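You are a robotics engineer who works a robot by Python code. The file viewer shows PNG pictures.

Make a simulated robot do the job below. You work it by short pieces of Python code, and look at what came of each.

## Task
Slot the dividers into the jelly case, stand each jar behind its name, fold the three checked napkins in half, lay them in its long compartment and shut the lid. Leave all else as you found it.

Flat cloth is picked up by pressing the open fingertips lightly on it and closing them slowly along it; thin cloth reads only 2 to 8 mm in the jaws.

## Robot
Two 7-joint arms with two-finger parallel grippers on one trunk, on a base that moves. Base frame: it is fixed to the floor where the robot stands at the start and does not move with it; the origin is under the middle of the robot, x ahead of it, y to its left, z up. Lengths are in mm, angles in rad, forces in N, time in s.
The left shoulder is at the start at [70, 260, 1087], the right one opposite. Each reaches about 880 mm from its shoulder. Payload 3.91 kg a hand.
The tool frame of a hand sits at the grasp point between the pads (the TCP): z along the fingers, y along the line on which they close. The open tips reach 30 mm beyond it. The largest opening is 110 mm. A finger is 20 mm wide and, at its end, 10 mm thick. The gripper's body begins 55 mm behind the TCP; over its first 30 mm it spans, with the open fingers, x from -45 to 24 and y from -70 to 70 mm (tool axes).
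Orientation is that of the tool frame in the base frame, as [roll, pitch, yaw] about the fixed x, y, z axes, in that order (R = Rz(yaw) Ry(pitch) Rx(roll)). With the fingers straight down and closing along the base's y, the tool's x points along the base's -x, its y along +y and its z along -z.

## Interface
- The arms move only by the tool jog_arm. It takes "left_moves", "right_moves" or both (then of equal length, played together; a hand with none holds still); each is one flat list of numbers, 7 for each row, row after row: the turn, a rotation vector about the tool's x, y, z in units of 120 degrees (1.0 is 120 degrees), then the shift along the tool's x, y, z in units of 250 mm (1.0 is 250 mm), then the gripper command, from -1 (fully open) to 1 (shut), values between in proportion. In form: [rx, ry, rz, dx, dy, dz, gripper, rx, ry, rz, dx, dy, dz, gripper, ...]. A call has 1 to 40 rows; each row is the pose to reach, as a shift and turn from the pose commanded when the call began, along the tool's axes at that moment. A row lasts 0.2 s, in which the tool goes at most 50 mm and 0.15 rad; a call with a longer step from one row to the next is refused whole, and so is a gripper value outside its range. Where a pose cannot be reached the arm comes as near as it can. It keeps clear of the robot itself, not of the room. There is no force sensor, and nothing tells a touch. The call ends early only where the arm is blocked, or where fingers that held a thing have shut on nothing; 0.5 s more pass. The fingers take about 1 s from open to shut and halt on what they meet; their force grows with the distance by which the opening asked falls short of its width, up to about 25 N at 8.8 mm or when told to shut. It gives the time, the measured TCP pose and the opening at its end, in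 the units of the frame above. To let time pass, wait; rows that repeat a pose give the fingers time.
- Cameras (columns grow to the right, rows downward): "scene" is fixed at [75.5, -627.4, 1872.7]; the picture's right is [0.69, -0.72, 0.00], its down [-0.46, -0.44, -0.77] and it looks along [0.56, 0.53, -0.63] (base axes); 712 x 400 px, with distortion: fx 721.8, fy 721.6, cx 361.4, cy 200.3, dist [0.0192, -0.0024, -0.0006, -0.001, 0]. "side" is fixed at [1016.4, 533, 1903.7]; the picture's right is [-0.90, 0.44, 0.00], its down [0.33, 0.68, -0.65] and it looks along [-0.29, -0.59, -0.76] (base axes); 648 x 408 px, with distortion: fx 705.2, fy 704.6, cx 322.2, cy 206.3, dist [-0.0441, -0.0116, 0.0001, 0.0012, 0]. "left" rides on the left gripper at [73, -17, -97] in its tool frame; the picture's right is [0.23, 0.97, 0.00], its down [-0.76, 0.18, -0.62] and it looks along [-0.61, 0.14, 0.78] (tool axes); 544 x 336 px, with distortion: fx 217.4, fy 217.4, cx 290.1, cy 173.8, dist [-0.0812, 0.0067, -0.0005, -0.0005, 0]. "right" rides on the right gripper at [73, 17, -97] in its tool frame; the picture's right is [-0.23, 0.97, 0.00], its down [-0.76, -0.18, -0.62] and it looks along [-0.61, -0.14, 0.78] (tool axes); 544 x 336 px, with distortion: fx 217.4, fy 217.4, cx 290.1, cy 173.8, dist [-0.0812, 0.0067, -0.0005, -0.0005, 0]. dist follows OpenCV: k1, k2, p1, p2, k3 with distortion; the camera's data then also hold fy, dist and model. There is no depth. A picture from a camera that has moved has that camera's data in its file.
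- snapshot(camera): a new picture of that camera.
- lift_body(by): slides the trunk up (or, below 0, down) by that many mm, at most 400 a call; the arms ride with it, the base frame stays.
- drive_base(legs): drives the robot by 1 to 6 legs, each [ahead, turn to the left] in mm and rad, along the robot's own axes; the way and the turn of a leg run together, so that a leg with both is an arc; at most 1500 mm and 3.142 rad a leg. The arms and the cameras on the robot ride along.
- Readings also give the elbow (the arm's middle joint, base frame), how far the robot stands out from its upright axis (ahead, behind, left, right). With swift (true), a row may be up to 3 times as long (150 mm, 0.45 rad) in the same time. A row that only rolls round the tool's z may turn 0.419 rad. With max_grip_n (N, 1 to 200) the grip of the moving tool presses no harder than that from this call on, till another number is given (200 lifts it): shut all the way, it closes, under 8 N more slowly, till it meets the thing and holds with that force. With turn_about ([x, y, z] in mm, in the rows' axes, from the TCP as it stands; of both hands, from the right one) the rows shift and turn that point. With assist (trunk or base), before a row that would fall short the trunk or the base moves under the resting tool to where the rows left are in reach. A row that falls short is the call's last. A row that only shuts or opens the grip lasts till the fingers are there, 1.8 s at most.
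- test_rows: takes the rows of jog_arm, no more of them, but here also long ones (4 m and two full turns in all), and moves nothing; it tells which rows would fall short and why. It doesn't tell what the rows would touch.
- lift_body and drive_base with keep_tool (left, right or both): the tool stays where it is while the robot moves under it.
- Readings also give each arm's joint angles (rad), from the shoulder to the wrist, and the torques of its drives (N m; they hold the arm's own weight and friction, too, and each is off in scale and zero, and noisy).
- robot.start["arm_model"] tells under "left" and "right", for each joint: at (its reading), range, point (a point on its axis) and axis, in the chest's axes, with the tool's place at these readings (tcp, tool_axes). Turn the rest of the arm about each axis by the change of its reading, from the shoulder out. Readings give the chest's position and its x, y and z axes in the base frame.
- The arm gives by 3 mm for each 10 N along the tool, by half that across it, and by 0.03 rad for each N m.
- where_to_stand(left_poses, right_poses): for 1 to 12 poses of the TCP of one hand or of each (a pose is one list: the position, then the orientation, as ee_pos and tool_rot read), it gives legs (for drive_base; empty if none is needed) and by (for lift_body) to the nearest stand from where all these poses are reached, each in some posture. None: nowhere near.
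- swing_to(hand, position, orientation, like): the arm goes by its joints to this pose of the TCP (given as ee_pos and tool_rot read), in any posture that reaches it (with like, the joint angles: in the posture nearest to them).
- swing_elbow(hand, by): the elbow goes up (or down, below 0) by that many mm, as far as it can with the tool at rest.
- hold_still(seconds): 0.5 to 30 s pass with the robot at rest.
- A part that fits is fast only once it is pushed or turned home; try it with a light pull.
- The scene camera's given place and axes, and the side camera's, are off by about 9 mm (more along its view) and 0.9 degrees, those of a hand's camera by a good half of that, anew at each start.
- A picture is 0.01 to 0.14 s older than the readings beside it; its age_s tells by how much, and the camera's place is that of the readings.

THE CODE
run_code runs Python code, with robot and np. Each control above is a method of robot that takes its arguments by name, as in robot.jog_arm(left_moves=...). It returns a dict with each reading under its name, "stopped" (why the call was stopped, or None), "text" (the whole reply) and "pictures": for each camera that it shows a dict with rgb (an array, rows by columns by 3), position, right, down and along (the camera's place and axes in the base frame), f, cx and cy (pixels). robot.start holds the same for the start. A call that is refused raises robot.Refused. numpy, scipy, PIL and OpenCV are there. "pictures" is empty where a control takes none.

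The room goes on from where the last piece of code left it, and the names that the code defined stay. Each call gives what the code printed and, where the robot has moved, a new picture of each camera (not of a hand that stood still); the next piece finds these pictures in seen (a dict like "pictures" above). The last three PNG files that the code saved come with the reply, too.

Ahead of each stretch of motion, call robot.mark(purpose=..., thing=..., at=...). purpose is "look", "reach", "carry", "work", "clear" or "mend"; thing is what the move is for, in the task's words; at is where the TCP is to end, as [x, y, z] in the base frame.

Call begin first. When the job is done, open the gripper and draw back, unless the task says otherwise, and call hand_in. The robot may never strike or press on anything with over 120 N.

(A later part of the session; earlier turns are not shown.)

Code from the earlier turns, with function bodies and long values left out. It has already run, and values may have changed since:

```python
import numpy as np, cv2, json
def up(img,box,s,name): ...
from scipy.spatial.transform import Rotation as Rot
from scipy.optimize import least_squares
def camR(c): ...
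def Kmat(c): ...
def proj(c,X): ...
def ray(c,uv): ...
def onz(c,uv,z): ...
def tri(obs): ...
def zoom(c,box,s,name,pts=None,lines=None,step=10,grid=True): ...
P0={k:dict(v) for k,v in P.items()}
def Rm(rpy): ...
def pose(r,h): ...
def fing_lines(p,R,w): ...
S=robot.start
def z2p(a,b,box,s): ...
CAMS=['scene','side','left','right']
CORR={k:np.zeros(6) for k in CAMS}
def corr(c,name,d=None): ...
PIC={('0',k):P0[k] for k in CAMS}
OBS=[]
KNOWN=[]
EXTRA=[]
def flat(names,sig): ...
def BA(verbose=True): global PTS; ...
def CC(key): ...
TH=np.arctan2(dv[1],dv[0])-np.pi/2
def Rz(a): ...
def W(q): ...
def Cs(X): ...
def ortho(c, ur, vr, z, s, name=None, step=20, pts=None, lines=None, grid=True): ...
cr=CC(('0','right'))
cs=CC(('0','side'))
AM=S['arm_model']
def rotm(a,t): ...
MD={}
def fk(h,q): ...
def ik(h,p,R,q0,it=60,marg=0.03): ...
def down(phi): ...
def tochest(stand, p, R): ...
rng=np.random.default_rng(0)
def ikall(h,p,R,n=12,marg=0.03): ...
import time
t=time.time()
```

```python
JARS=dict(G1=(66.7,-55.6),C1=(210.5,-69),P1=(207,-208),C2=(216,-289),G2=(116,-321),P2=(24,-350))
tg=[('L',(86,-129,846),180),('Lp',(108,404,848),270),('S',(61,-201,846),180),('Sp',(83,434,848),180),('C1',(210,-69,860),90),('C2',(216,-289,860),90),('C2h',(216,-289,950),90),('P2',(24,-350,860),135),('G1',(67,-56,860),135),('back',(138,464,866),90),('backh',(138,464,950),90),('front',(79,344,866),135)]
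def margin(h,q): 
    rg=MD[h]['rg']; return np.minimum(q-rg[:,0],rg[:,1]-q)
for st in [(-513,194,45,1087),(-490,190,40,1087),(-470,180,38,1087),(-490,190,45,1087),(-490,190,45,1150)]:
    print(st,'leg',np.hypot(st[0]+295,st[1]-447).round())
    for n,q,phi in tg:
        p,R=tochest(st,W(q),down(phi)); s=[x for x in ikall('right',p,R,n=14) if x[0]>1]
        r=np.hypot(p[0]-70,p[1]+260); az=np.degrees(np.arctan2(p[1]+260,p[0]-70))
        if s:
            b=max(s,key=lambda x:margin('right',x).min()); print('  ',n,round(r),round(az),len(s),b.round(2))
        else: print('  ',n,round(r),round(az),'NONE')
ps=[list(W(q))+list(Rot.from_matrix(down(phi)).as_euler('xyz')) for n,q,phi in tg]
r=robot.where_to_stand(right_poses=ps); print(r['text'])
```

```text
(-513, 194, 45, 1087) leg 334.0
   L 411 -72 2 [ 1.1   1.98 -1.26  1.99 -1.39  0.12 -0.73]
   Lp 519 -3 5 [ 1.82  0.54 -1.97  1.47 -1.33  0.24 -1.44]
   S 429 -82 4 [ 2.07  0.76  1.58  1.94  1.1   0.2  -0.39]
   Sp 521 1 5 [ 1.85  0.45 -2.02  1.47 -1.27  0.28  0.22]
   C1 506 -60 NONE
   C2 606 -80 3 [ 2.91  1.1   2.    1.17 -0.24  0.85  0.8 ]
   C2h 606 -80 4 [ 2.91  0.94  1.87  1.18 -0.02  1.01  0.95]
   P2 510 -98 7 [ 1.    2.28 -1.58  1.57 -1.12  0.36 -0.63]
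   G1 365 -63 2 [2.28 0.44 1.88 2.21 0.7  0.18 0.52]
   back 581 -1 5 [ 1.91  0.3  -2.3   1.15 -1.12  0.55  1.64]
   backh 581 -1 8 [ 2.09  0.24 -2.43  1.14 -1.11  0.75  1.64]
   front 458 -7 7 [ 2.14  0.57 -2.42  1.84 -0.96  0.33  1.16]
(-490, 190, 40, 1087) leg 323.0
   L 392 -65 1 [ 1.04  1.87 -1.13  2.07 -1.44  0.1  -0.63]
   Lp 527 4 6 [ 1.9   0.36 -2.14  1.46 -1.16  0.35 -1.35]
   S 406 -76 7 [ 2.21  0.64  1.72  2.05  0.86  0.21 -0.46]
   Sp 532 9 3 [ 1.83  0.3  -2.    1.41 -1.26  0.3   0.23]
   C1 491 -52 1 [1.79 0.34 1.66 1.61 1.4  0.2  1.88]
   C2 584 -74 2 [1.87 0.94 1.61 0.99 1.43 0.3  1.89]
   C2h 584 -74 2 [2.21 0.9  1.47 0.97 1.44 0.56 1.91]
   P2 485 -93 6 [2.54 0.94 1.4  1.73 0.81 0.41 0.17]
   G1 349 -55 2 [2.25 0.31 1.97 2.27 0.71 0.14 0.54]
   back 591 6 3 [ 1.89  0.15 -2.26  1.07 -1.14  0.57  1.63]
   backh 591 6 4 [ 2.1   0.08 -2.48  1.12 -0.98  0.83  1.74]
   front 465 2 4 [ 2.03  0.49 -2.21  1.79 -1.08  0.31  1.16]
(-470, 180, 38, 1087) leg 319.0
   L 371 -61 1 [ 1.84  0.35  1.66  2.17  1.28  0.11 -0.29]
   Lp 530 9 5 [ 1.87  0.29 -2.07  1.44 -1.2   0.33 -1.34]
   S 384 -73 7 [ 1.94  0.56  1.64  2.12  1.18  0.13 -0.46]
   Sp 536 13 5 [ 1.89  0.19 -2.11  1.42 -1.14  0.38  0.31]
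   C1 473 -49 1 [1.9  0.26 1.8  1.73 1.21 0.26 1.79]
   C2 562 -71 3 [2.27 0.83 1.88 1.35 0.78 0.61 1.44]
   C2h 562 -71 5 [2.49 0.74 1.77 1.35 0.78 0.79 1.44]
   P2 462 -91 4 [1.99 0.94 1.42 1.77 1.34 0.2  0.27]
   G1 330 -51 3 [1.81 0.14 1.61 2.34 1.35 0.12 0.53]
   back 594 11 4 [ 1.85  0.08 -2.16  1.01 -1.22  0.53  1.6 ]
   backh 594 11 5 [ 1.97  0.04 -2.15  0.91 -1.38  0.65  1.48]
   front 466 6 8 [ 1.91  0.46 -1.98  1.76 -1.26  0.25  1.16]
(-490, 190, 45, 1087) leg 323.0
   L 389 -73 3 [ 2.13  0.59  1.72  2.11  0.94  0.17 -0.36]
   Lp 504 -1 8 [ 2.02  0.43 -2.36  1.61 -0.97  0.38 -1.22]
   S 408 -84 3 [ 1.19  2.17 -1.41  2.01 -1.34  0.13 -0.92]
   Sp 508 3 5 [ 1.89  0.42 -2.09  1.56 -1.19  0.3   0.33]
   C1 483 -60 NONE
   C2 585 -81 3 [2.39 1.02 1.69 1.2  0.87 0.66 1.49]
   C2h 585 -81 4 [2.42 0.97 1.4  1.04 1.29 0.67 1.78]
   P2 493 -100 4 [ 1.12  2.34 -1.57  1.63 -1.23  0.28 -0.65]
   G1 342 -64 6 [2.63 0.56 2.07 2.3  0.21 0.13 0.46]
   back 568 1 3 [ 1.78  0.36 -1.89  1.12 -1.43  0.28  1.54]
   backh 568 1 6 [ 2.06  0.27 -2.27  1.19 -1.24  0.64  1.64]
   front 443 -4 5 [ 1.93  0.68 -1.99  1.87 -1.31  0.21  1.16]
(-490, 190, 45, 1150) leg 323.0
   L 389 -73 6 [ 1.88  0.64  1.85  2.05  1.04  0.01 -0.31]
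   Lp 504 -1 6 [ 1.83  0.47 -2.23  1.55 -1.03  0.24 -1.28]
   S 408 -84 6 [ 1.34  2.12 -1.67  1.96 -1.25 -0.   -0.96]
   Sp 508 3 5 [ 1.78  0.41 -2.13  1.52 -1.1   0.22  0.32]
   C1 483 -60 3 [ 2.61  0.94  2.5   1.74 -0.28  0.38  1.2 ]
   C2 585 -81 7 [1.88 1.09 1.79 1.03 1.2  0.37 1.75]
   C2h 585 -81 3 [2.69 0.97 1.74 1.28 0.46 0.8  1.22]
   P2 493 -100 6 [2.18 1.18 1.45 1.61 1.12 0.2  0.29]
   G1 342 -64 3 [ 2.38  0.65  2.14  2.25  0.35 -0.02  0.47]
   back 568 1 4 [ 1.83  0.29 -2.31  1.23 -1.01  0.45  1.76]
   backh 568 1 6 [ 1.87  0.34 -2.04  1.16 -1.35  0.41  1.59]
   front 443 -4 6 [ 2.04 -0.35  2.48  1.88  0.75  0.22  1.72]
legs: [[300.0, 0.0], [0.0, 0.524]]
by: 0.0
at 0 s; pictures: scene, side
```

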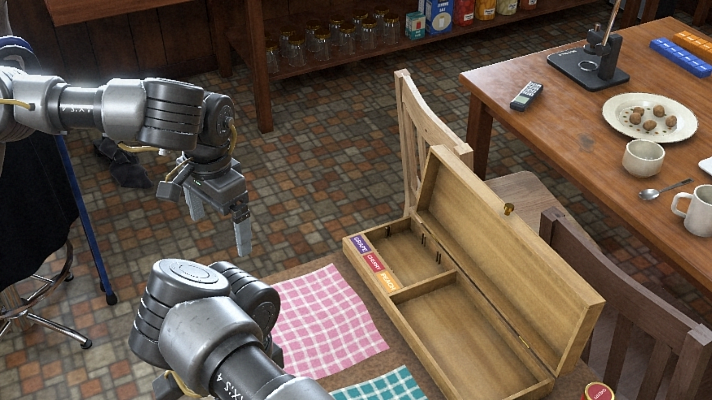

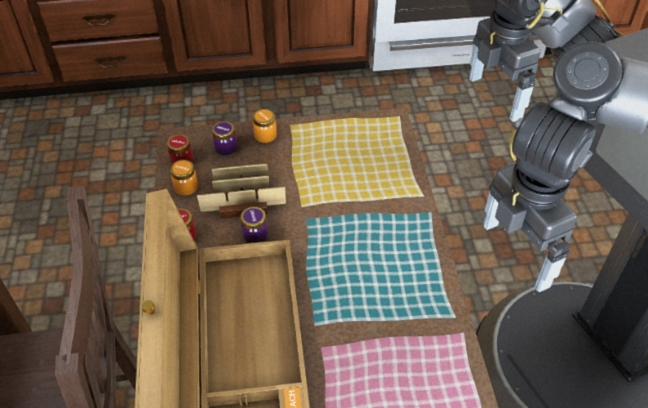

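```python
def ikn(h,p,R,q0,it=25,gain=0.15):
    m=MD[h]; lo=m['rg'][:,0]; hi=m['rg'][:,1]; q=np.array(q0,float)
    for k in range(it):
        pp,RR,pts,axs=fk(h,q)
        e=np.r_[(p-pp)/300,Rot.from_matrix(R@RR.T).as_rotvec()]
        J=np.vstack([np.cross(axs,pp-pts).T/300,axs.T])
        Jp=J.T@np.linalg.inv(J@J.T+1e-4*np.eye(6))
        g=np.exp(-(q-lo)/0.2)-np.exp(-(hi-q)/0.2)
        dq=Jp@e+((np.eye(7)-Jp@J)@g*gain if k<it-4 else 0)
        dq*=min(1,0.2/max(np.abs(dq).max(),1e-9)); q=np.clip(q+dq,lo,hi)
    pp,RR,_,_=fk(h,q)
    return q,np.linalg.norm(np.r_[(p-pp),300*Rot.from_matrix(R@RR.T).as_rotvec()])
def simpath(h,st,wps,q,show=True,it=10):
    worst=0
    for (n0,a,pa),(n,b,pb) in zip(wps[:-1],wps[1:]):
        a=np.array(a,float);b=np.array(b,float); N=int(max(np.linalg.norm(b-a)/40,abs(pb-pa)/10,1))+1; mm=9;ee=0
        for t in np.arange(1,N+1)/N:
            p,R=tochest(st,W(a+(b-a)*t),down(pa+(pb-pa)*t)); q,e=ikn(h,p,R,q,it=it); ee=max(ee,e); mm=min(mm,margin(h,q).min())
        worst=max(worst,ee)
        if show: print('  ',n,'err',round(ee,1),'marg',round(mm,2),q.round(2),fk(h,q)[2][3].round())
    return q,worst
wps=[('s',(108,404,930),270),('Lp',(108,404,848),270),('up',(108,404,930),270),('Sh',(61,-201,930),180),('S',(61,-201,846),180),('C1',(210,-69,900),90),('C2',(216,-289,860),90),('C2h',(216,-289,940),90),('P2',(24,-350,860),135),('m',(100,0,940),90),('back',(138,464,866),90)]
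for st in [(-480,185,38,1150),(-480,185,38,1230),(-470,180,33,1200)]:
    print(st)
    p,R=tochest(st,W(wps[0][1]),down(270)); q,e=ikn('right',p,R,[1.9,0.4,-2.1,1.4,-1.1,0.4,-1.3],it=50)
    simpath('right',st,wps,q)
```

```text
(-480, 185, 38, 1150)
   Lp err 0.0 marg 0.37 [ 1.79  0.27 -2.19  1.4  -1.05  0.3  -1.34] [ 436. -337.   63.]
   up err 0.0 marg 0.34 [ 1.94  0.28 -2.17  1.44 -1.13  0.42 -1.33] [ 421. -340.  119.]
   Sh err 210.3 marg 0.0 [ 0.88  2.06 -1.11  2.08 -1.27  0.18 -0.79] [ -38. -608.  107.]
   S err 0.0 marg 0.33 [ 0.74  1.97 -1.32  2.03 -0.96  0.04 -0.79] [  -5. -620.   95.]
   C1 err 113.7 marg 0.0 [ 1.32  1.42 -1.15  1.57 -1.47 -0.04  0.81] [ 155. -630.   -9.]
   C2 err 70.7 marg 0.0 [ 1.32  1.6  -1.45  1.   -1.47  0.08  0.06] [  88. -639.   -1.]
   C2h err 170.7 marg 0.0 [ 1.43  1.57 -1.    0.82 -1.47 -0.29 -0.04] [  98. -638.   13.]
   P2 err 48.0 marg 0.0 [ 0.77  2.15 -1.63  1.75 -0.75  0.27 -0.41] [ -57. -594.  129.]
   m err 0.0 marg 0.28 [-0.29  2.05  0.03  2.21 -1.07  0.2   1.43] [ 149. -596.  158.]
   back err 243.4 marg 0.0 [-1.15  2.57  0.88  1.31 -0.96  0.41  1.83] [ 380. -446.  116.]
(-480, 185, 38, 1230)
   Lp err 0.0 marg 0.41 [ 1.61  0.25 -2.16  1.28 -1.02  0.19 -1.41] [ 443. -330.   -3.]
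   up err 0.0 marg 0.35 [ 1.76  0.29 -2.12  1.39 -1.11  0.27 -1.37] [ 437. -342.   55.]
   Sh err 15.0 marg 0.0 [ 1.23  1.95 -1.53  2.02 -1.26 -0.01 -0.84] [ -34. -623.   39.]
   S err 0.0 marg 0.34 [ 1.08  1.84 -1.75  1.92 -0.91 -0.09 -0.87] [   6. -633.   28.]
   C1 err 0.0 marg 0.07 [ 1.31  1.41 -1.49  1.55 -1.39 -0.04  0.8 ] [ 157. -629.  -20.]
   C2 err 0.0 marg 0.12 [ 1.2   1.55 -1.7   1.   -1.14  0.25  0.17] [ 106. -638.  -18.]
   C2h err 0.1 marg 0.0 [ 1.34  1.6  -1.47  1.   -1.47  0.08  0.06] [  88. -639.   -1.]
   P2 err 0.0 marg 0.12 [ 0.99  2.02 -1.9   1.66 -0.69  0.17 -0.44] [ -49. -614.   67.]
   m err 43.3 marg 0.0 [ 1.18  1.44 -1.22  2.14 -1.47 -0.06  1.36] [ 148. -631.  -20.]
   back err 22.8 marg 0.0 [ 1.57  0.05 -2.19  0.83 -1.09  0.4   1.54] [ 449. -254.  -17.]
(-470, 180, 33, 1200)
   Lp err 0.0 marg 0.39 [ 1.66  0.11 -2.17  1.21 -1.04  0.28 -1.41] [ 449. -276.   17.]
   up err 0.0 marg 0.35 [ 1.82  0.13 -2.13  1.3  -1.12  0.37 -1.38] [ 441. -285.   76.]
   Sh err 64.0 marg 0.0 [ 1.3   1.83 -1.4   2.07 -1.46  0.02 -0.75] [   6. -634.   23.]
   S err 0.0 marg 0.16 [ 1.02  1.77 -1.51  1.99 -1.08 -0.1  -0.79] [  34. -637.   24.]
   C1 err 0.1 marg 0.0 [ 1.6   1.29 -1.74  1.58 -1.43  0.01  0.87] [ 205. -615.   -1.]
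   C2 err 0.0 marg 0.08 [ 1.67  1.47 -2.03  1.08 -1.25  0.18  0.21] [ 135. -634.   -7.]
   C2h err 37.5 marg 0.0 [ 1.98  1.5  -2.01  1.06 -1.47  0.04  0.13] [ 125. -636.   10.]
   P2 err 44.7 marg 0.0 [ 1.18  2.   -1.74  1.73 -1.03  0.08 -0.48] [ -54. -616.   45.]
   m err 58.4 marg 0.0 [ 1.74  1.29 -1.76  2.15 -1.47  0.03  1.43] [ 203. -615.   18.]
   back err 0.0 marg 0.06 [ 1.61 -0.13 -2.28  0.68 -1.1   0.56  1.52] [ 442. -187.   -6.]
at 0 s; pictures: none, as the robot has not moved
```

```python
for st in [(-490,190,48,1087),(-490,190,48,1170),(-500,200,55,1170)]:
    print(st)
    p,R=tochest(st,W(wps[0][1]),down(270)); q,e=ikn('right',p,R,[2.0,-0.2,2.4,1.4,0.9,0.4,-0.3],it=50)
    simpath('right',st,wps,q)
for st in [(-470,180,36,1290),(-460,175,34,1330)]:
    print(st)
    p,R=tochest(st,W(wps[0][1]),down(270)); q,e=ikn('right',p,R,[1.9,0.4,-2.1,1.4,-1.1,0.4,-1.3],it=50)
    simpath('right',st,wps,q)
```

```text
(-490, 190, 48, 1087)
   Lp err 0.0 marg 0.06 [ 2.04 -0.34  2.36  1.69  0.91  0.37 -0.46] [ 405. -155.  145.]
   up err 0.0 marg 0.06 [ 2.2  -0.34  2.35  1.68  0.97  0.53 -0.44] [ 377. -156.  197.]
   Sh err 0.0 marg 0.08 [ 2.54  0.66  1.34  2.04  0.82  0.43 -0.55] [ 223. -517.  235.]
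   S err 0.0 marg 0.47 [ 2.4   0.82  1.52  2.03  0.8   0.23 -0.55] [ 227. -558.  175.]
   C1 err 0.0 marg 0.49 [2.39 0.56 1.9  1.77 0.64 0.51 1.52] [ 285. -485.  218.]
   C2 err 0.0 marg 0.43 [2.54 1.07 1.58 1.2  0.81 0.69 1.43] [ 158. -607.  128.]
   C2h err 0.0 marg 0.3 [2.67 0.97 1.42 1.16 0.94 0.81 1.52] [ 151. -590.  169.]
   P2 err 0.0 marg 0.33 [2.55 1.14 1.06 1.62 1.13 0.33 0.26] [ 131. -615.  119.]
   m err 0.0 marg 0.27 [2.32 0.22 1.7  2.24 0.86 0.38 1.42] [ 338. -374.  244.]
   back err 0.0 marg 0.12 [ 2.02 -0.26  2.44  1.37  0.9   0.56  2.86] [ 414. -183.  140.]
(-490, 190, 48, 1170)
   Lp err 0.0 marg 0.06 [ 1.85 -0.33  2.35  1.62  0.87  0.24 -0.43] [ 426. -157.   81.]
   up err 0.0 marg 0.05 [ 2.03 -0.35  2.34  1.68  0.93  0.36 -0.45] [ 405. -152.  141.]
   Sh err 0.0 marg 0.07 [ 2.36  0.82  1.51  2.03  0.85  0.22 -0.54] [ 234. -558.  168.]
   S err 0.0 marg 0.5 [ 2.25  0.97  1.76  1.96  0.73  0.08 -0.52] [ 219. -590.  113.]
   C1 err 0.0 marg 0.47 [2.3  0.69 2.09 1.76 0.49 0.38 1.47] [ 285. -522.  171.]
   C2 err 0.0 marg 0.53 [2.35 1.19 1.82 1.16 0.69 0.6  1.38] [ 155. -623.   74.]
   C2h err 0.0 marg 0.47 [2.5  1.08 1.58 1.19 0.85 0.67 1.46] [ 161. -608.  122.]
   P2 err 0.0 marg 0.41 [2.33 1.27 1.35 1.56 1.06 0.21 0.28] [ 124. -631.   61.]
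   m err 0.0 marg 0.27 [2.24 0.37 1.93 2.24 0.73 0.15 1.42] [ 345. -424.  203.]
   back err 0.0 marg 0.13 [ 1.85 -0.26  2.43  1.32  0.85  0.44  2.87] [ 433. -183.   81.]
(-500, 200, 55, 1170)
   Lp err 0.0 marg 0.19 [ 1.85 -0.2   2.28  1.75  0.88  0.16 -0.54] [ 436. -207.   85.]
   up err 0.0 marg 0.17 [ 2.02 -0.23  2.24  1.81  0.93  0.3  -0.57] [ 415. -198.  147.]
   Sh err 0.0 marg 0.18 [ 2.47  0.99  1.27  1.92  0.95  0.25 -0.54] [ 175. -593.  149.]
   S err 0.0 marg 0.52 [ 2.39  1.14  1.51  1.86  0.82  0.12 -0.52] [ 158. -617.   96.]
   C1 err 0.0 marg 0.57 [2.39 0.84 1.88 1.71 0.55 0.39 1.43] [ 234. -561.  163.]
   C2 err 0.0 marg 0.34 [2.63 1.4  1.32 0.89 0.98 0.6  1.6 ] [  80. -638.   34.]
   C2h err 0.0 marg 0.2 [2.76 1.3  1.06 0.88 1.19 0.61 1.72] [  84. -632.   76.]
   P2 err 0.0 marg 0.14 [2.49 1.51 0.92 1.32 1.32 0.11 0.45] [  54. -639.   10.]
   m err 0.0 marg 0.29 [2.29 0.55 1.75 2.22 0.75 0.16 1.32] [ 304. -484.  199.]
   back err 0.0 marg 0.22 [ 1.87 -0.15  2.35  1.48  0.86  0.35  2.76] [ 437. -224.   90.]
(-470, 180, 36, 1290)
   Lp err 0.0 marg 0.43 [ 1.46  0.15 -2.14  1.1  -1.    0.16 -1.49] [ 444. -292.  -56.]
   up err 0.0 marg 0.36 [ 1.62  0.21 -2.08  1.27 -1.1   0.19 -1.42] [ 446. -312.    3.]
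   Sh err 0.0 marg 0.23 [ 1.46  1.85 -1.88  1.98 -1.17 -0.13 -0.85] [  -8. -632.   -0.]
   S err 0.0 marg 0.43 [ 1.27  1.7  -2.08  1.84 -0.77 -0.16 -0.88] [  45. -639.   -8.]
   C1 err 0.0 marg 0.3 [ 1.38  1.32 -1.79  1.53 -1.16 -0.03  0.83] [ 190. -619.  -30.]
   C2 err 0.0 marg 0.34 [ 1.18  1.44 -1.91  1.01 -0.9   0.32  0.31] [ 137. -632.  -39.]
   C2h err 0.0 marg 0.24 [ 1.4   1.55 -1.78  1.08 -1.23  0.17  0.19] [ 106. -638.  -13.]
   P2 err 0.0 marg 0.32 [ 1.06  1.88 -2.1   1.61 -0.55  0.11 -0.41] [ -15. -629.   30.]
   m err 0.0 marg 0.11 [ 1.31  1.35 -1.59  2.08 -1.36 -0.18  1.34] [ 178. -623.  -30.]
   back err 0.0 marg 0.13 [ 1.41 -0.11 -2.26  0.51 -1.06  0.48  1.43] [ 435. -193.  -78.]
(-460, 175, 34, 1330)
   Lp err 0.0 marg 0.43 [ 1.36  0.05 -2.13  0.91 -0.99  0.16 -1.58] [ 438. -252.  -94.]
   up err 0.0 marg 0.37 [ 1.52  0.13 -2.05  1.14 -1.1   0.15 -1.49] [ 448. -280.  -34.]
   Sh err 0.0 marg 0.37 [ 1.36  1.75 -1.97  1.96 -0.99 -0.18 -0.83] [  30. -638.   -4.]
   S err 0.0 marg 0.48 [ 1.13  1.56 -2.09  1.79 -0.62 -0.18 -0.84] [  90. -638.  -26.]
   C1 err 0.0 marg 0.38 [ 1.26  1.23 -1.76  1.48 -1.08 -0.06  0.84] [ 215. -607.  -52.]
   C2 err 0.0 marg 0.43 [ 1.05  1.35 -1.87  0.97 -0.8   0.32  0.37] [ 162. -623.  -63.]
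   C2h err 0.0 marg 0.38 [ 1.27  1.49 -1.79  1.12 -1.09  0.2   0.27] [ 127. -635.  -24.]
   P2 err 0.0 marg 0.47 [ 0.86  1.73 -2.08  1.58 -0.36  0.09 -0.31] [  34. -638.   11.]
   m err 0.0 marg 0.2 [ 1.24  1.26 -1.64  2.02 -1.26 -0.26  1.32] [ 206. -611.  -49.]
   back err 38.5 marg 0.0 [ 1.31 -0.26 -2.57  0.35 -0.78  0.76  1.68] [ 413. -148. -117.]
at 0 s; pictures: none, as the robot has not moved
```

```python
ortho(CC(('0','right')),(-600,0),(-500,700),0,1.1,'a.png',step=50)
ST=(-458,175,39,1280)
p,R=tochest(ST,W(wps[0][1]),down(270)); q,e=ikn('right',p,R,[1.9,0.4,-2.1,1.4,-1.1,0.4,-1.3],it=50)
simpath('right',ST,wps+[('g1h',(67,-56,940),135),('g1',(67,-56,860),135)],q)
print(W([ST[0],ST[1],0]),np.degrees(TH)+ST[2])
```

```text
Lp err 0.0 marg 0.43 [ 1.5   0.23 -2.13  1.24 -1.    0.11 -1.4 ] [ 442. -322.  -43.]
   up err 0.0 marg 0.37 [ 1.65  0.28 -2.09  1.39 -1.1   0.16 -1.33] [ 441. -339.   16.]
   Sh err 0.0 marg 0.18 [ 1.36  1.96 -1.82  2.05 -1.14 -0.13 -0.84] [ -45. -622.   16.]
   S err 0.0 marg 0.46 [ 1.24  1.8  -2.08  1.91 -0.75 -0.18 -0.88] [   9. -635.    5.]
   C1 err 0.0 marg 0.28 [ 1.34  1.43 -1.73  1.63 -1.19 -0.06  0.88] [ 150. -630.  -24.]
   C2 err 0.0 marg 0.33 [ 1.11  1.57 -1.86  1.14 -0.87  0.29  0.35] [  94. -638.  -21.]
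   C2h err 0.0 marg 0.26 [ 1.2   1.68 -1.61  1.21 -1.2   0.18  0.24] [  60. -640.    3.]
   P2 err 0.0 marg 0.39 [ 0.95  1.94 -2.12  1.67 -0.43  0.12 -0.37] [ -31. -622.   53.]
   m err 0.0 marg 0.06 [ 1.11  1.44 -1.36  2.18 -1.4  -0.19  1.4 ] [ 145. -631.  -30.]
   back err 0.0 marg 0.05 [ 1.47  0.04 -2.14  0.79 -1.08  0.31  1.54] [ 445. -248.  -55.]
   g1h err 0.0 marg 0.14 [ 1.72  1.63 -2.04  2.27 -1.33 -0.21  0.52] [  78. -639.  -13.]
   g1 err 0.0 marg 0.26 [ 1.41  1.52 -2.09  2.12 -0.97 -0.34  0.39] [ 114. -637.  -23.]
[323.60506057  37.0727571    0.        ] 20.132131562970628
at 0 s; pictures: a.png
```

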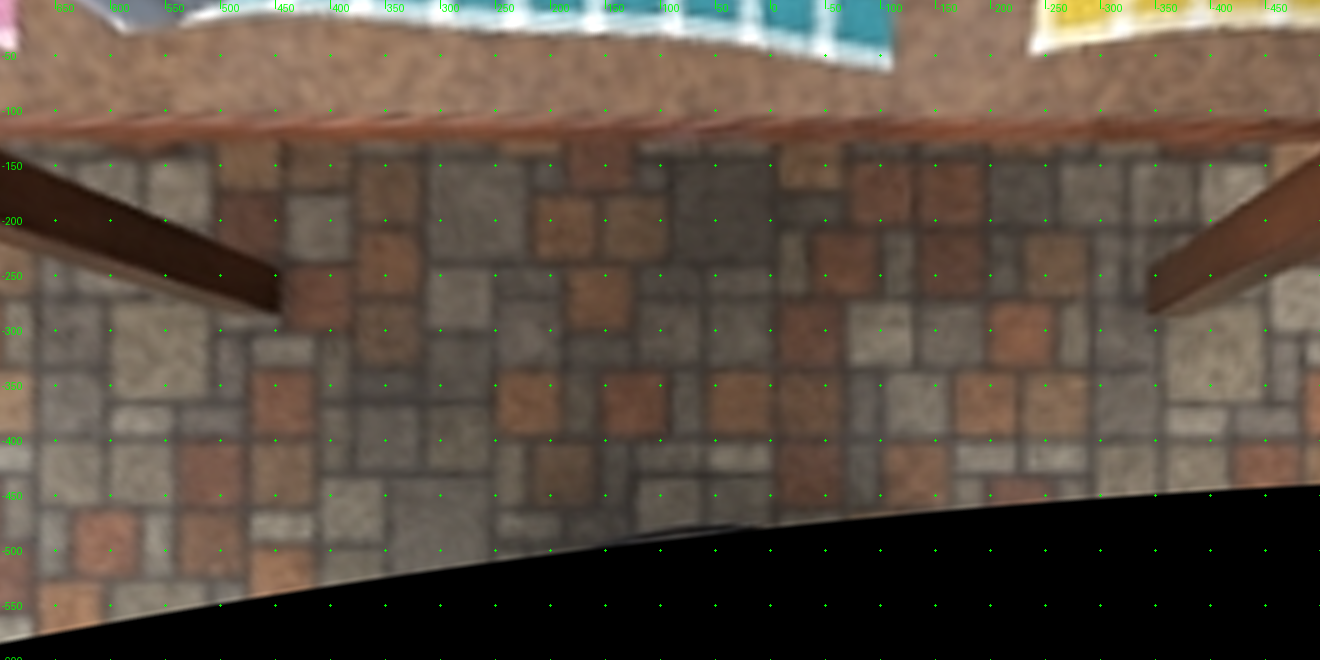

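```python
robot.mark(purpose="reach",thing="dividers",at=[700,-30,1137])
r=robot.lift_body(by=193,keep_tool="both"); print(r['text'])
r=robot.drive_base(legs=[[120,0],[203,0.35]]); print(r['text'])
LAST=r
```

```text
clock: 2.6
left_ee_pos: [516.3, 109.2, 1146.2]
left_tool_rot: [-3.14, -0.002, 3.142]
left_gripper_width: 110.0
left_joint angles: [2.26, 0.202, -2.019, 1.677, -1.208, 0.641, 3.011]
left_joint torques: [22.52, -0.28, 4.62, -3.22, -0.48, 0.45, -0.08]
left_elbow: [369.0, 309.0, 1446.0]
right_ee_pos: [335.8, -192.2, 1136.6]
right_tool_rot: [3.138, 0.0, 3.142]
right_gripper_width: 110.0
right_joint angles: [2.251, 0.574, -1.607, 2.494, -1.283, 0.604, -2.714]
right_joint torques: [14.57, -2.75, 5.33, -4.67, 0.23, 0.07, -0.02]
right_elbow: [331.0, -440.0, 1427.0]
right hand out of reach, approached as far as the arm can: row 1
trunk travel left (down, up): [-727.0, 213.0]
robot x, y, heading: [-3.4, -1.2, -0.0]
stands out: [560.0, 280.0, 380.0, 500.0]
chest position: [0.2, 0.1, 1216.8]
chest axes: [[1.0, 0.0, -0.0001], [0.0, 1.0, -0.0001], [0.0001, 0.0001, 1.0]]
clock: 5.7
left_ee_pos: [762.2, 314.6, 1147.8]
left_tool_rot: [-3.14, 0.0, -2.787]
left_gripper_width: 110.0
left_joint angles: [2.262, 0.202, -2.018, 1.676, -1.21, 0.642, 3.011]
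left_joint torques: [22.0, -0.99, 4.94, -4.06, -0.46, 0.26, 0.0]
left_elbow: [556.0, 452.0, 1446.0]
right_ee_pos: [696.6, -30.9, 1137.8]
right_tool_rot: [3.138, 0.002, -2.787]
right_gripper_width: 110.0
right_joint angles: [2.255, 0.576, -1.604, 2.494, -1.283, 0.607, -2.712]
right_joint torques: [14.12, -2.3, 5.06, -4.34, 0.3, -0.14, 0.09]
right_elbow: [779.0, -264.0, 1427.0]
trunk travel left (down, up): [-727.0, 213.0]
robot x, y, heading: [312.8, 38.5, 0.353]
stands out: [560.0, 280.0, 380.0, 510.0]
chest position: [315.5, 33.5, 1216.7]
chest axes: [[0.9381, 0.3463, 0.0013], [-0.3464, 0.9381, 0.0004], [-0.0011, -0.0008, 1.0]]
at 6 s; pictures: scene, right, left, side
```

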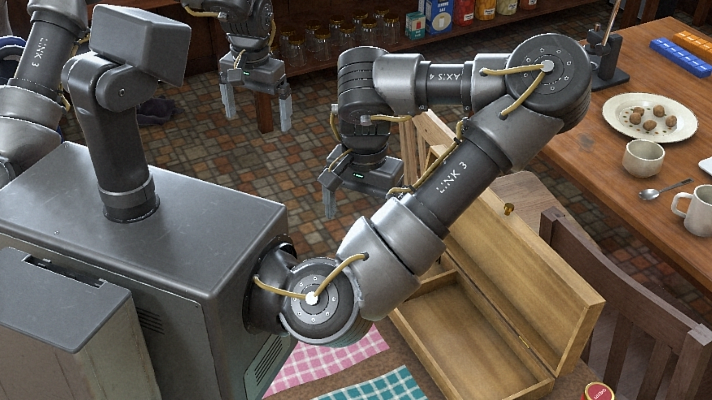

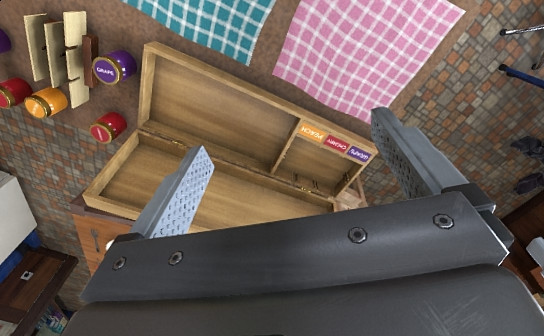

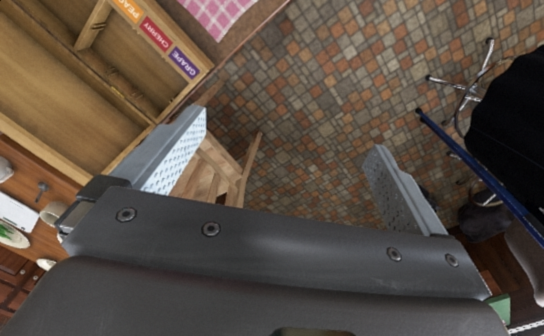

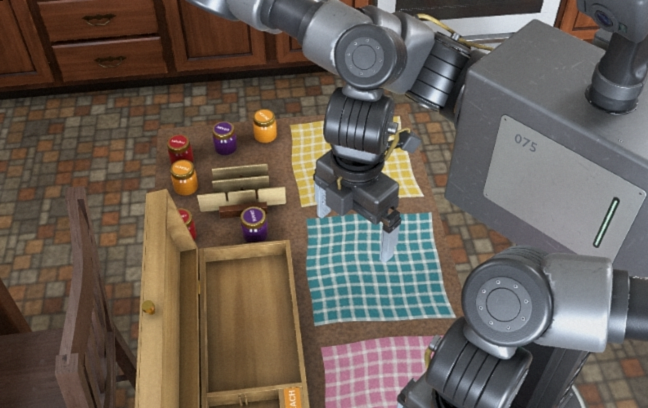

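```python
def keep(tag,cams=CAMS):
    for k in cams:
        if k in seen: PIC[(tag,k)]=dict(seen[k])
keep('1')
def show(key,box,s,name,X=None,lines=None,**kw):
    c=CC(key); zoom(c,box,s,name,pts=None if X is None else proj(c,X),lines=None if lines is None else [proj(c,L) for L in lines],**kw)
allp=np.array(list(PTS.values()))
show(('1','right'),(0,0,180,170),7,'a.png',X=allp)
show(('1','right'),(240,50,410,220),7,'b.png',X=allp)
show(('1','left'),(50,0,240,140),7,'c.png',X=allp)
```

```text
at 6 s; pictures: a.png, b.png, c.png
```

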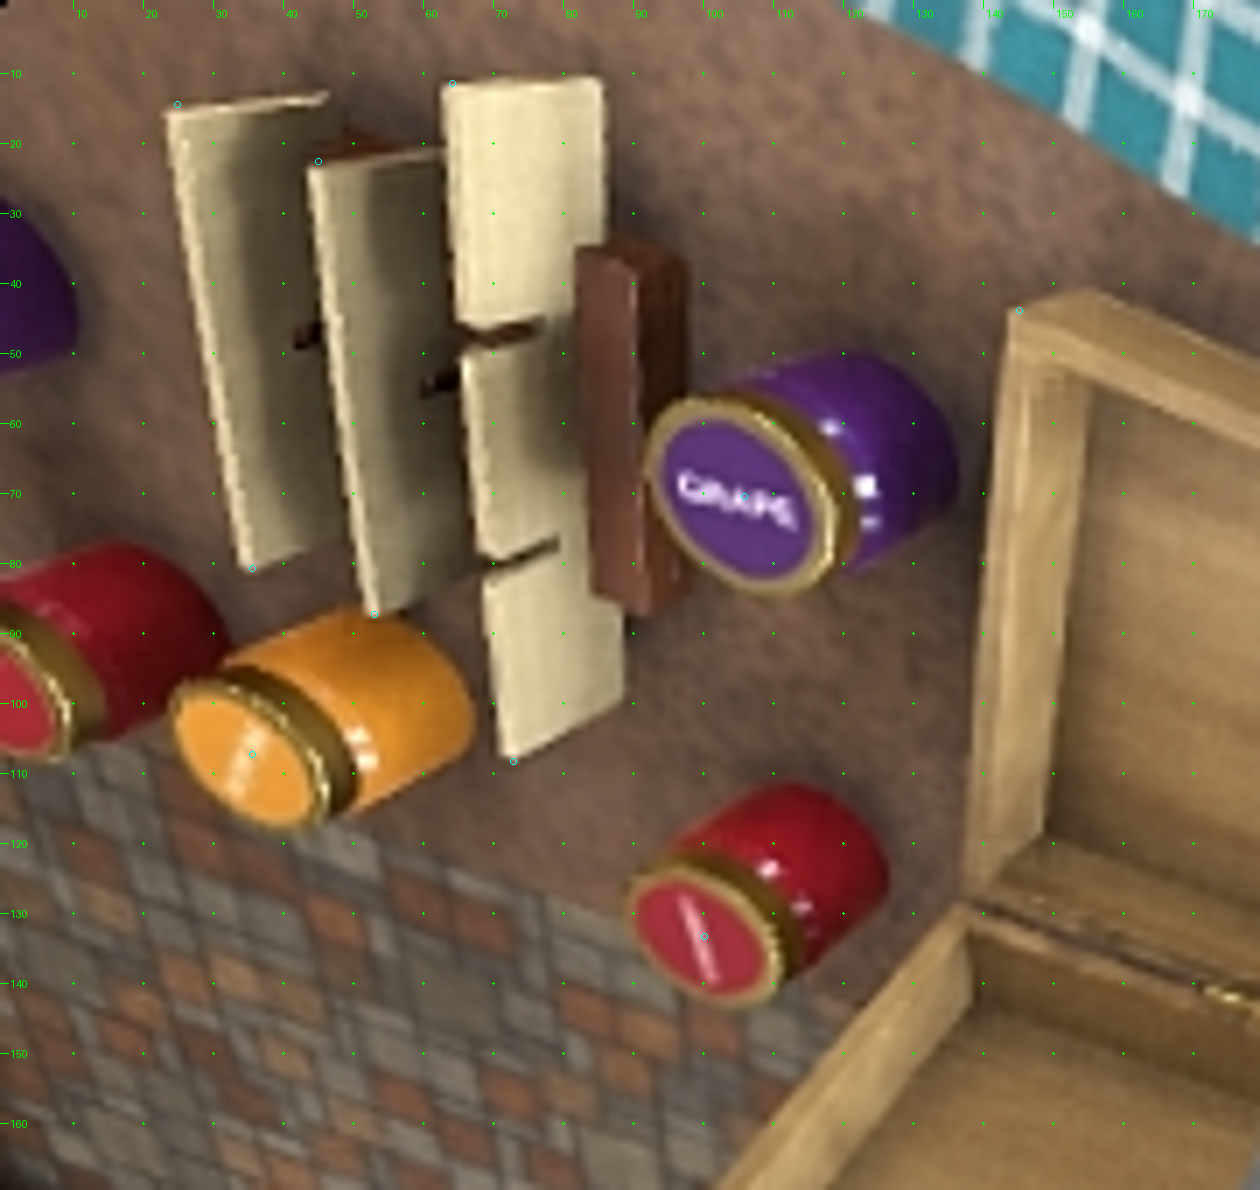

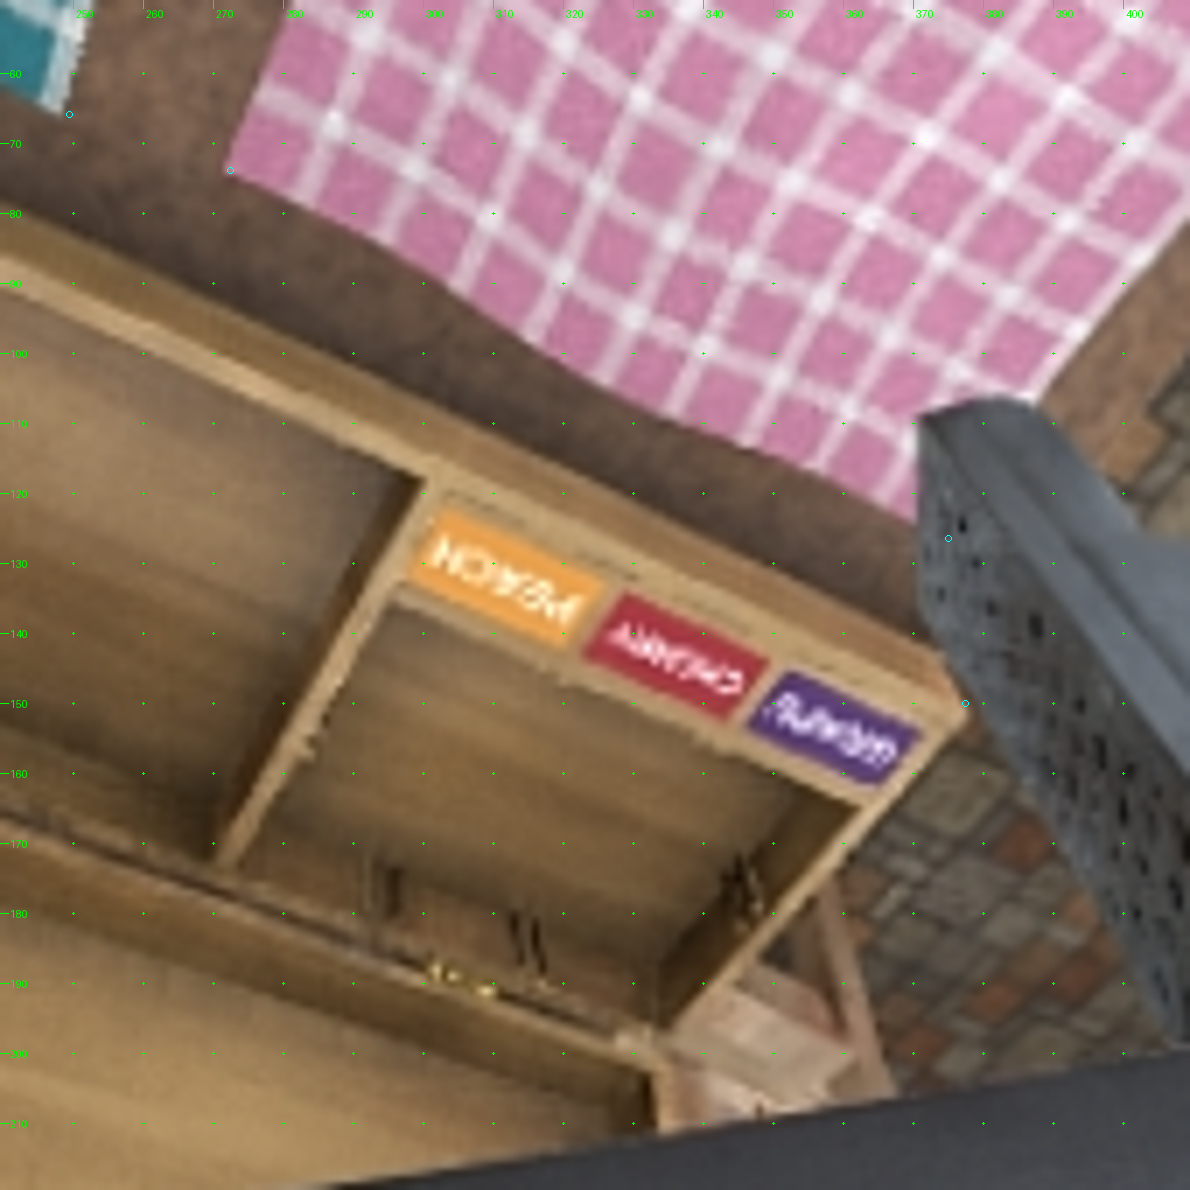

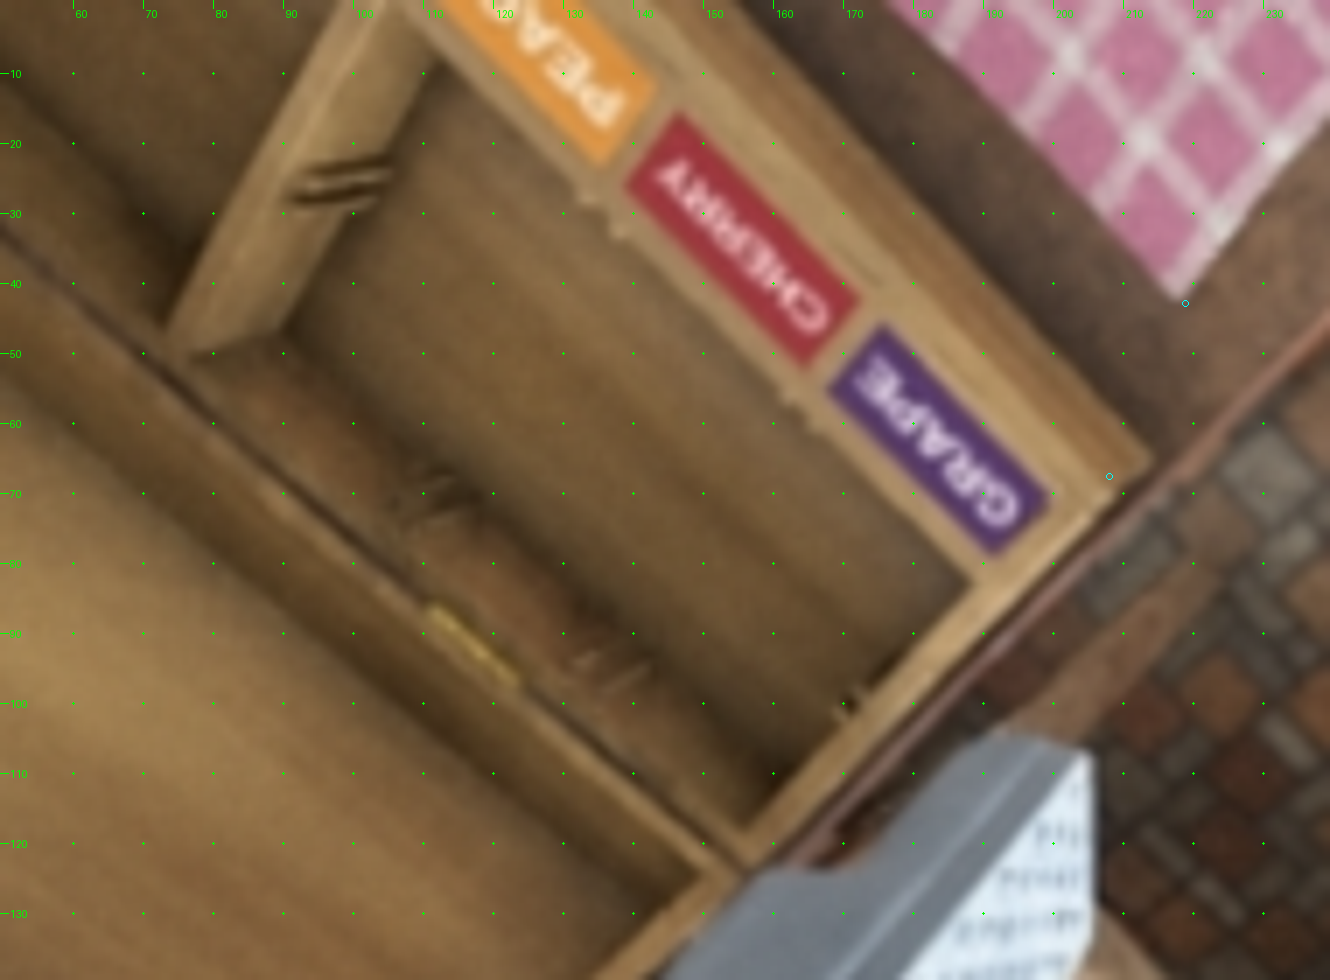

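```python
def add(key,box,s,sig=0.5,**d):
    global OBS
    for n,ab in d.items():
        OBS=[o for o in OBS if not(o[0]==key and o[1]==n)]
        OBS.append((key,n,np.array(z2p(*ab,box,s)),sig))
add(('1','right'),(0,0),7,S2N=(167,113),S2F=(245,573),S1N=(310,168),S1F=(370,617),LN=(444,89),LF=(508,761),G1=(741,497),P1=(251,754),C1=(702,936),cNR=(1012,312))
add(('1','right'),(240,50),7,tFL=(60,117),pFR=(224,171),cNL=(972,710),gNL=(922,733),gFL=(877,790),gNR=(787,668),gFR=(745,724),hNL=(770,659),hFL=(727,721),hNR=(626,592),hFR=(582,657),eNL=(606,581),eFL=(564,651),eNR=(446,509),eFR=(405,579),iNL=(863,805))
add(('1','left'),(50,0),7,pFL=(1178,301),gNL=(1051,497),gFL=(996,559),gNR=(881,322),gFR=(826,391),hNL=(862,298),hFL=(807,368),hNR=(679,110),hFR=(623,186),eNL=(657,87),eFL=(602,167),iNL=(972,581),cNL=(1115,490))
add(('0','scene'),(260,200),6,gNL=(538,228),gFL=(600,208),gNR=(605,325),gFR=(668,303),hNL=(616,336),hFL=(679,314),hNR=(687,438),hFR=(752,416),eNL=(697,450),eFL=(762,426),iNL=(623,203))
PD={}
def CC(key):
    return corr(PIC[key],key[1],CORR[key[1]]+PD.get(key,0))
def BA(verbose=True):
    global PTS
    from collections import defaultdict
    g=defaultdict(list)
    for o in OBS: g[o[1]].append(o)
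    nm=[n for n in g if len(g[n])>1]
    X0=np.array([tri([(CC(o[0]),o[2]) for o in g[n]])[0] for n in nm])
    used=[k for k in PIC if any(o[0]==k for o in OBS+KNOWN)]
    hk=[k for k in used if k[1] in('left','right')]; sc=np.array([.01]*3+[1]*3); n0=24+6*len(hk)
    L={k:([o for o in OBS if o[0]==k and o[1] in nm],[o for o in KNOWN if o[0]==k]) for k in used}
    def f(x,rep=False):
        D={k:x[6*i:6*i+6]*sc for i,k in enumerate(CAMS)}
        pd={k:x[24+6*i:30+6*i]*sc for i,k in enumerate(hk)}
        X={n:x[n0+3*i:n0+3+3*i] for i,n in enumerate(nm)}
        r=[]
        for k in CAMS:
            sa,st=(0.011,6.) if k in('scene','side') else (0.006,3.)
            r+=list(D[k][:3]/sa)+list(D[k][3:]/st)
        for k in hk: r+=list(pd[k][:3]/0.0012)+list(pd[k][3:]/0.5)
        for k in used:
            oo,kk=L[k]
            if not oo+kk: continue
            e=proj(corr(PIC[k],k[1],D[k[1]]+pd.get(k,0)),[X[o[1]] for o in oo]+[o[1] for o in kk])-np.array([o[2] for o in oo+kk])
            if rep: print(k,'rms',np.sqrt((e**2).mean()).round(2),[(o[1] if isinstance(o[1],str) else 'K',ee.round(1).tolist()) for o,ee in zip(oo+kk,e) if np.abs(ee).max()>1.0],'' if k not in pd else (pd[k]/np.array([.001]*3+[1]*3)).round(1))
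            r+=list((e/np.array([o[3] for o in oo+kk])[:,None]).ravel())
        for E in EXTRA: r+=list(np.ravel(E(X)))
        return (D,pd,X) if rep else np.array(r)
    x0=np.r_[np.concatenate([CORR[k]/sc for k in CAMS]),np.concatenate([PD.get(k,np.zeros(6))/sc for k in hk]),X0.ravel()]
    s=least_squares(f,x0,loss='soft_l1',f_scale=2.,max_nfev=25)
    D,pd,PTS=f(s.x,True); CORR.update(D); PD.update(pd)
    for k in CAMS: print(k,np.degrees(D[k][:3]).round(2),D[k][3:].round(1))
    if verbose:
        for n in sorted(PTS): print(n,Cs(PTS[n]).round(1))
EXTRA.append(flat(['gNL','gFL','gNR','gFR','hNL','hFL','hNR','hFR','eNL','eFL','eNR','eFR'],0.2))
BA()
show(('1','scene'),(300,90,430,230),8,'a.png')
show(('1','side'),(295,130,435,275),8,'b.png')
show(('1','scene'),(200,30,310,145),8,'c.png')
```

```text
('0', 'scene') rms 0.24 [] 
('0', 'side') rms 0.22 [] 
('0', 'left') rms 0.32 [] [ 0.2  0.5  0.4 -0.1  0.1 -0. ]
('0', 'right') rms 0.21 [] [ 0.2 -0.3  0.2  0.   0.1 -0. ]
('1', 'left') rms 0.15 [] [-0.  -0.3 -0.3  0.1 -0.1  0.1]
('1', 'right') rms 0.2 [] [-0.   0.2 -0.2  0.  -0.1  0.1]
scene [0.32 0.45 0.14] [  0.7   1.6 -11.8]
side [-0.48 -0.02 -0.3 ] [-5.6  0.3  6. ]
left [0.36 0.35 0.13] [1.1 1.4 1.2]
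right [ 0.41 -0.08 -0.09] [3.3 0.6 2.2]
C1 [210.4 -69.1 842.2]
G1 [ 66.7 -55.7 838.8]
LF [ 177.4 -128.7  835.4]
LN [  -3.  -130.6  833.8]
P1 [ 206.9 -208.9  838.4]
S1F [ 146.1 -165.4  834.8]
S1N [  27.8 -167.3  832.8]
S2F [ 145.4 -199.6  836.5]
S2N [  28.4 -204.9  830.9]
cNL [  1.8 503.8 819.7]
cNR [ 7.000e-01 -8.000e-01  8.198e+02]
eFL [ 40.5 371.  821.5]
eNL [ 14.8 370.7 821.5]
gFL [ 40.7 495.  821.5]
gFR [ 39.8 439.2 821.5]
gNL [ 15.8 494.5 821.5]
gNR [ 15.3 439.  821.5]
hFL [ 40.2 432.6 821.5]
hFR [ 39.9 377.  821.5]
hNL [ 15.1 432.2 821.5]
hNR [ 14.8 377.4 821.5]
iNL [ 49.7 494.5 821. ]
knob [ 230.8  252.  1011.5]
lidRb [208.9  -1.2 996.3]
lidRt [ 2.461e+02 -9.000e-01  9.890e+02]
pFL [-33.4 481.1 780.4]
pFR [-33.8 221.8 780.3]
pNL [-296.3  484.9  780. ]
pNR [-296.1  224.8  779.9]
tFL [-28.1 175.1 780.1]
tFR [-41.9 -84.4 780.2]
tNL [-289.8  192.1  780.1]
tNR [-303.5  -67.2  780.2]
yFL [ -35.3 -118.3  779.5]
yFR [ -35.4 -379.6  779.9]
yNL [-298.2 -113.2  779.9]
yNR [-298.  -374.4  780.2]
at 6 s; pictures: a.png, b.png, c.png
```

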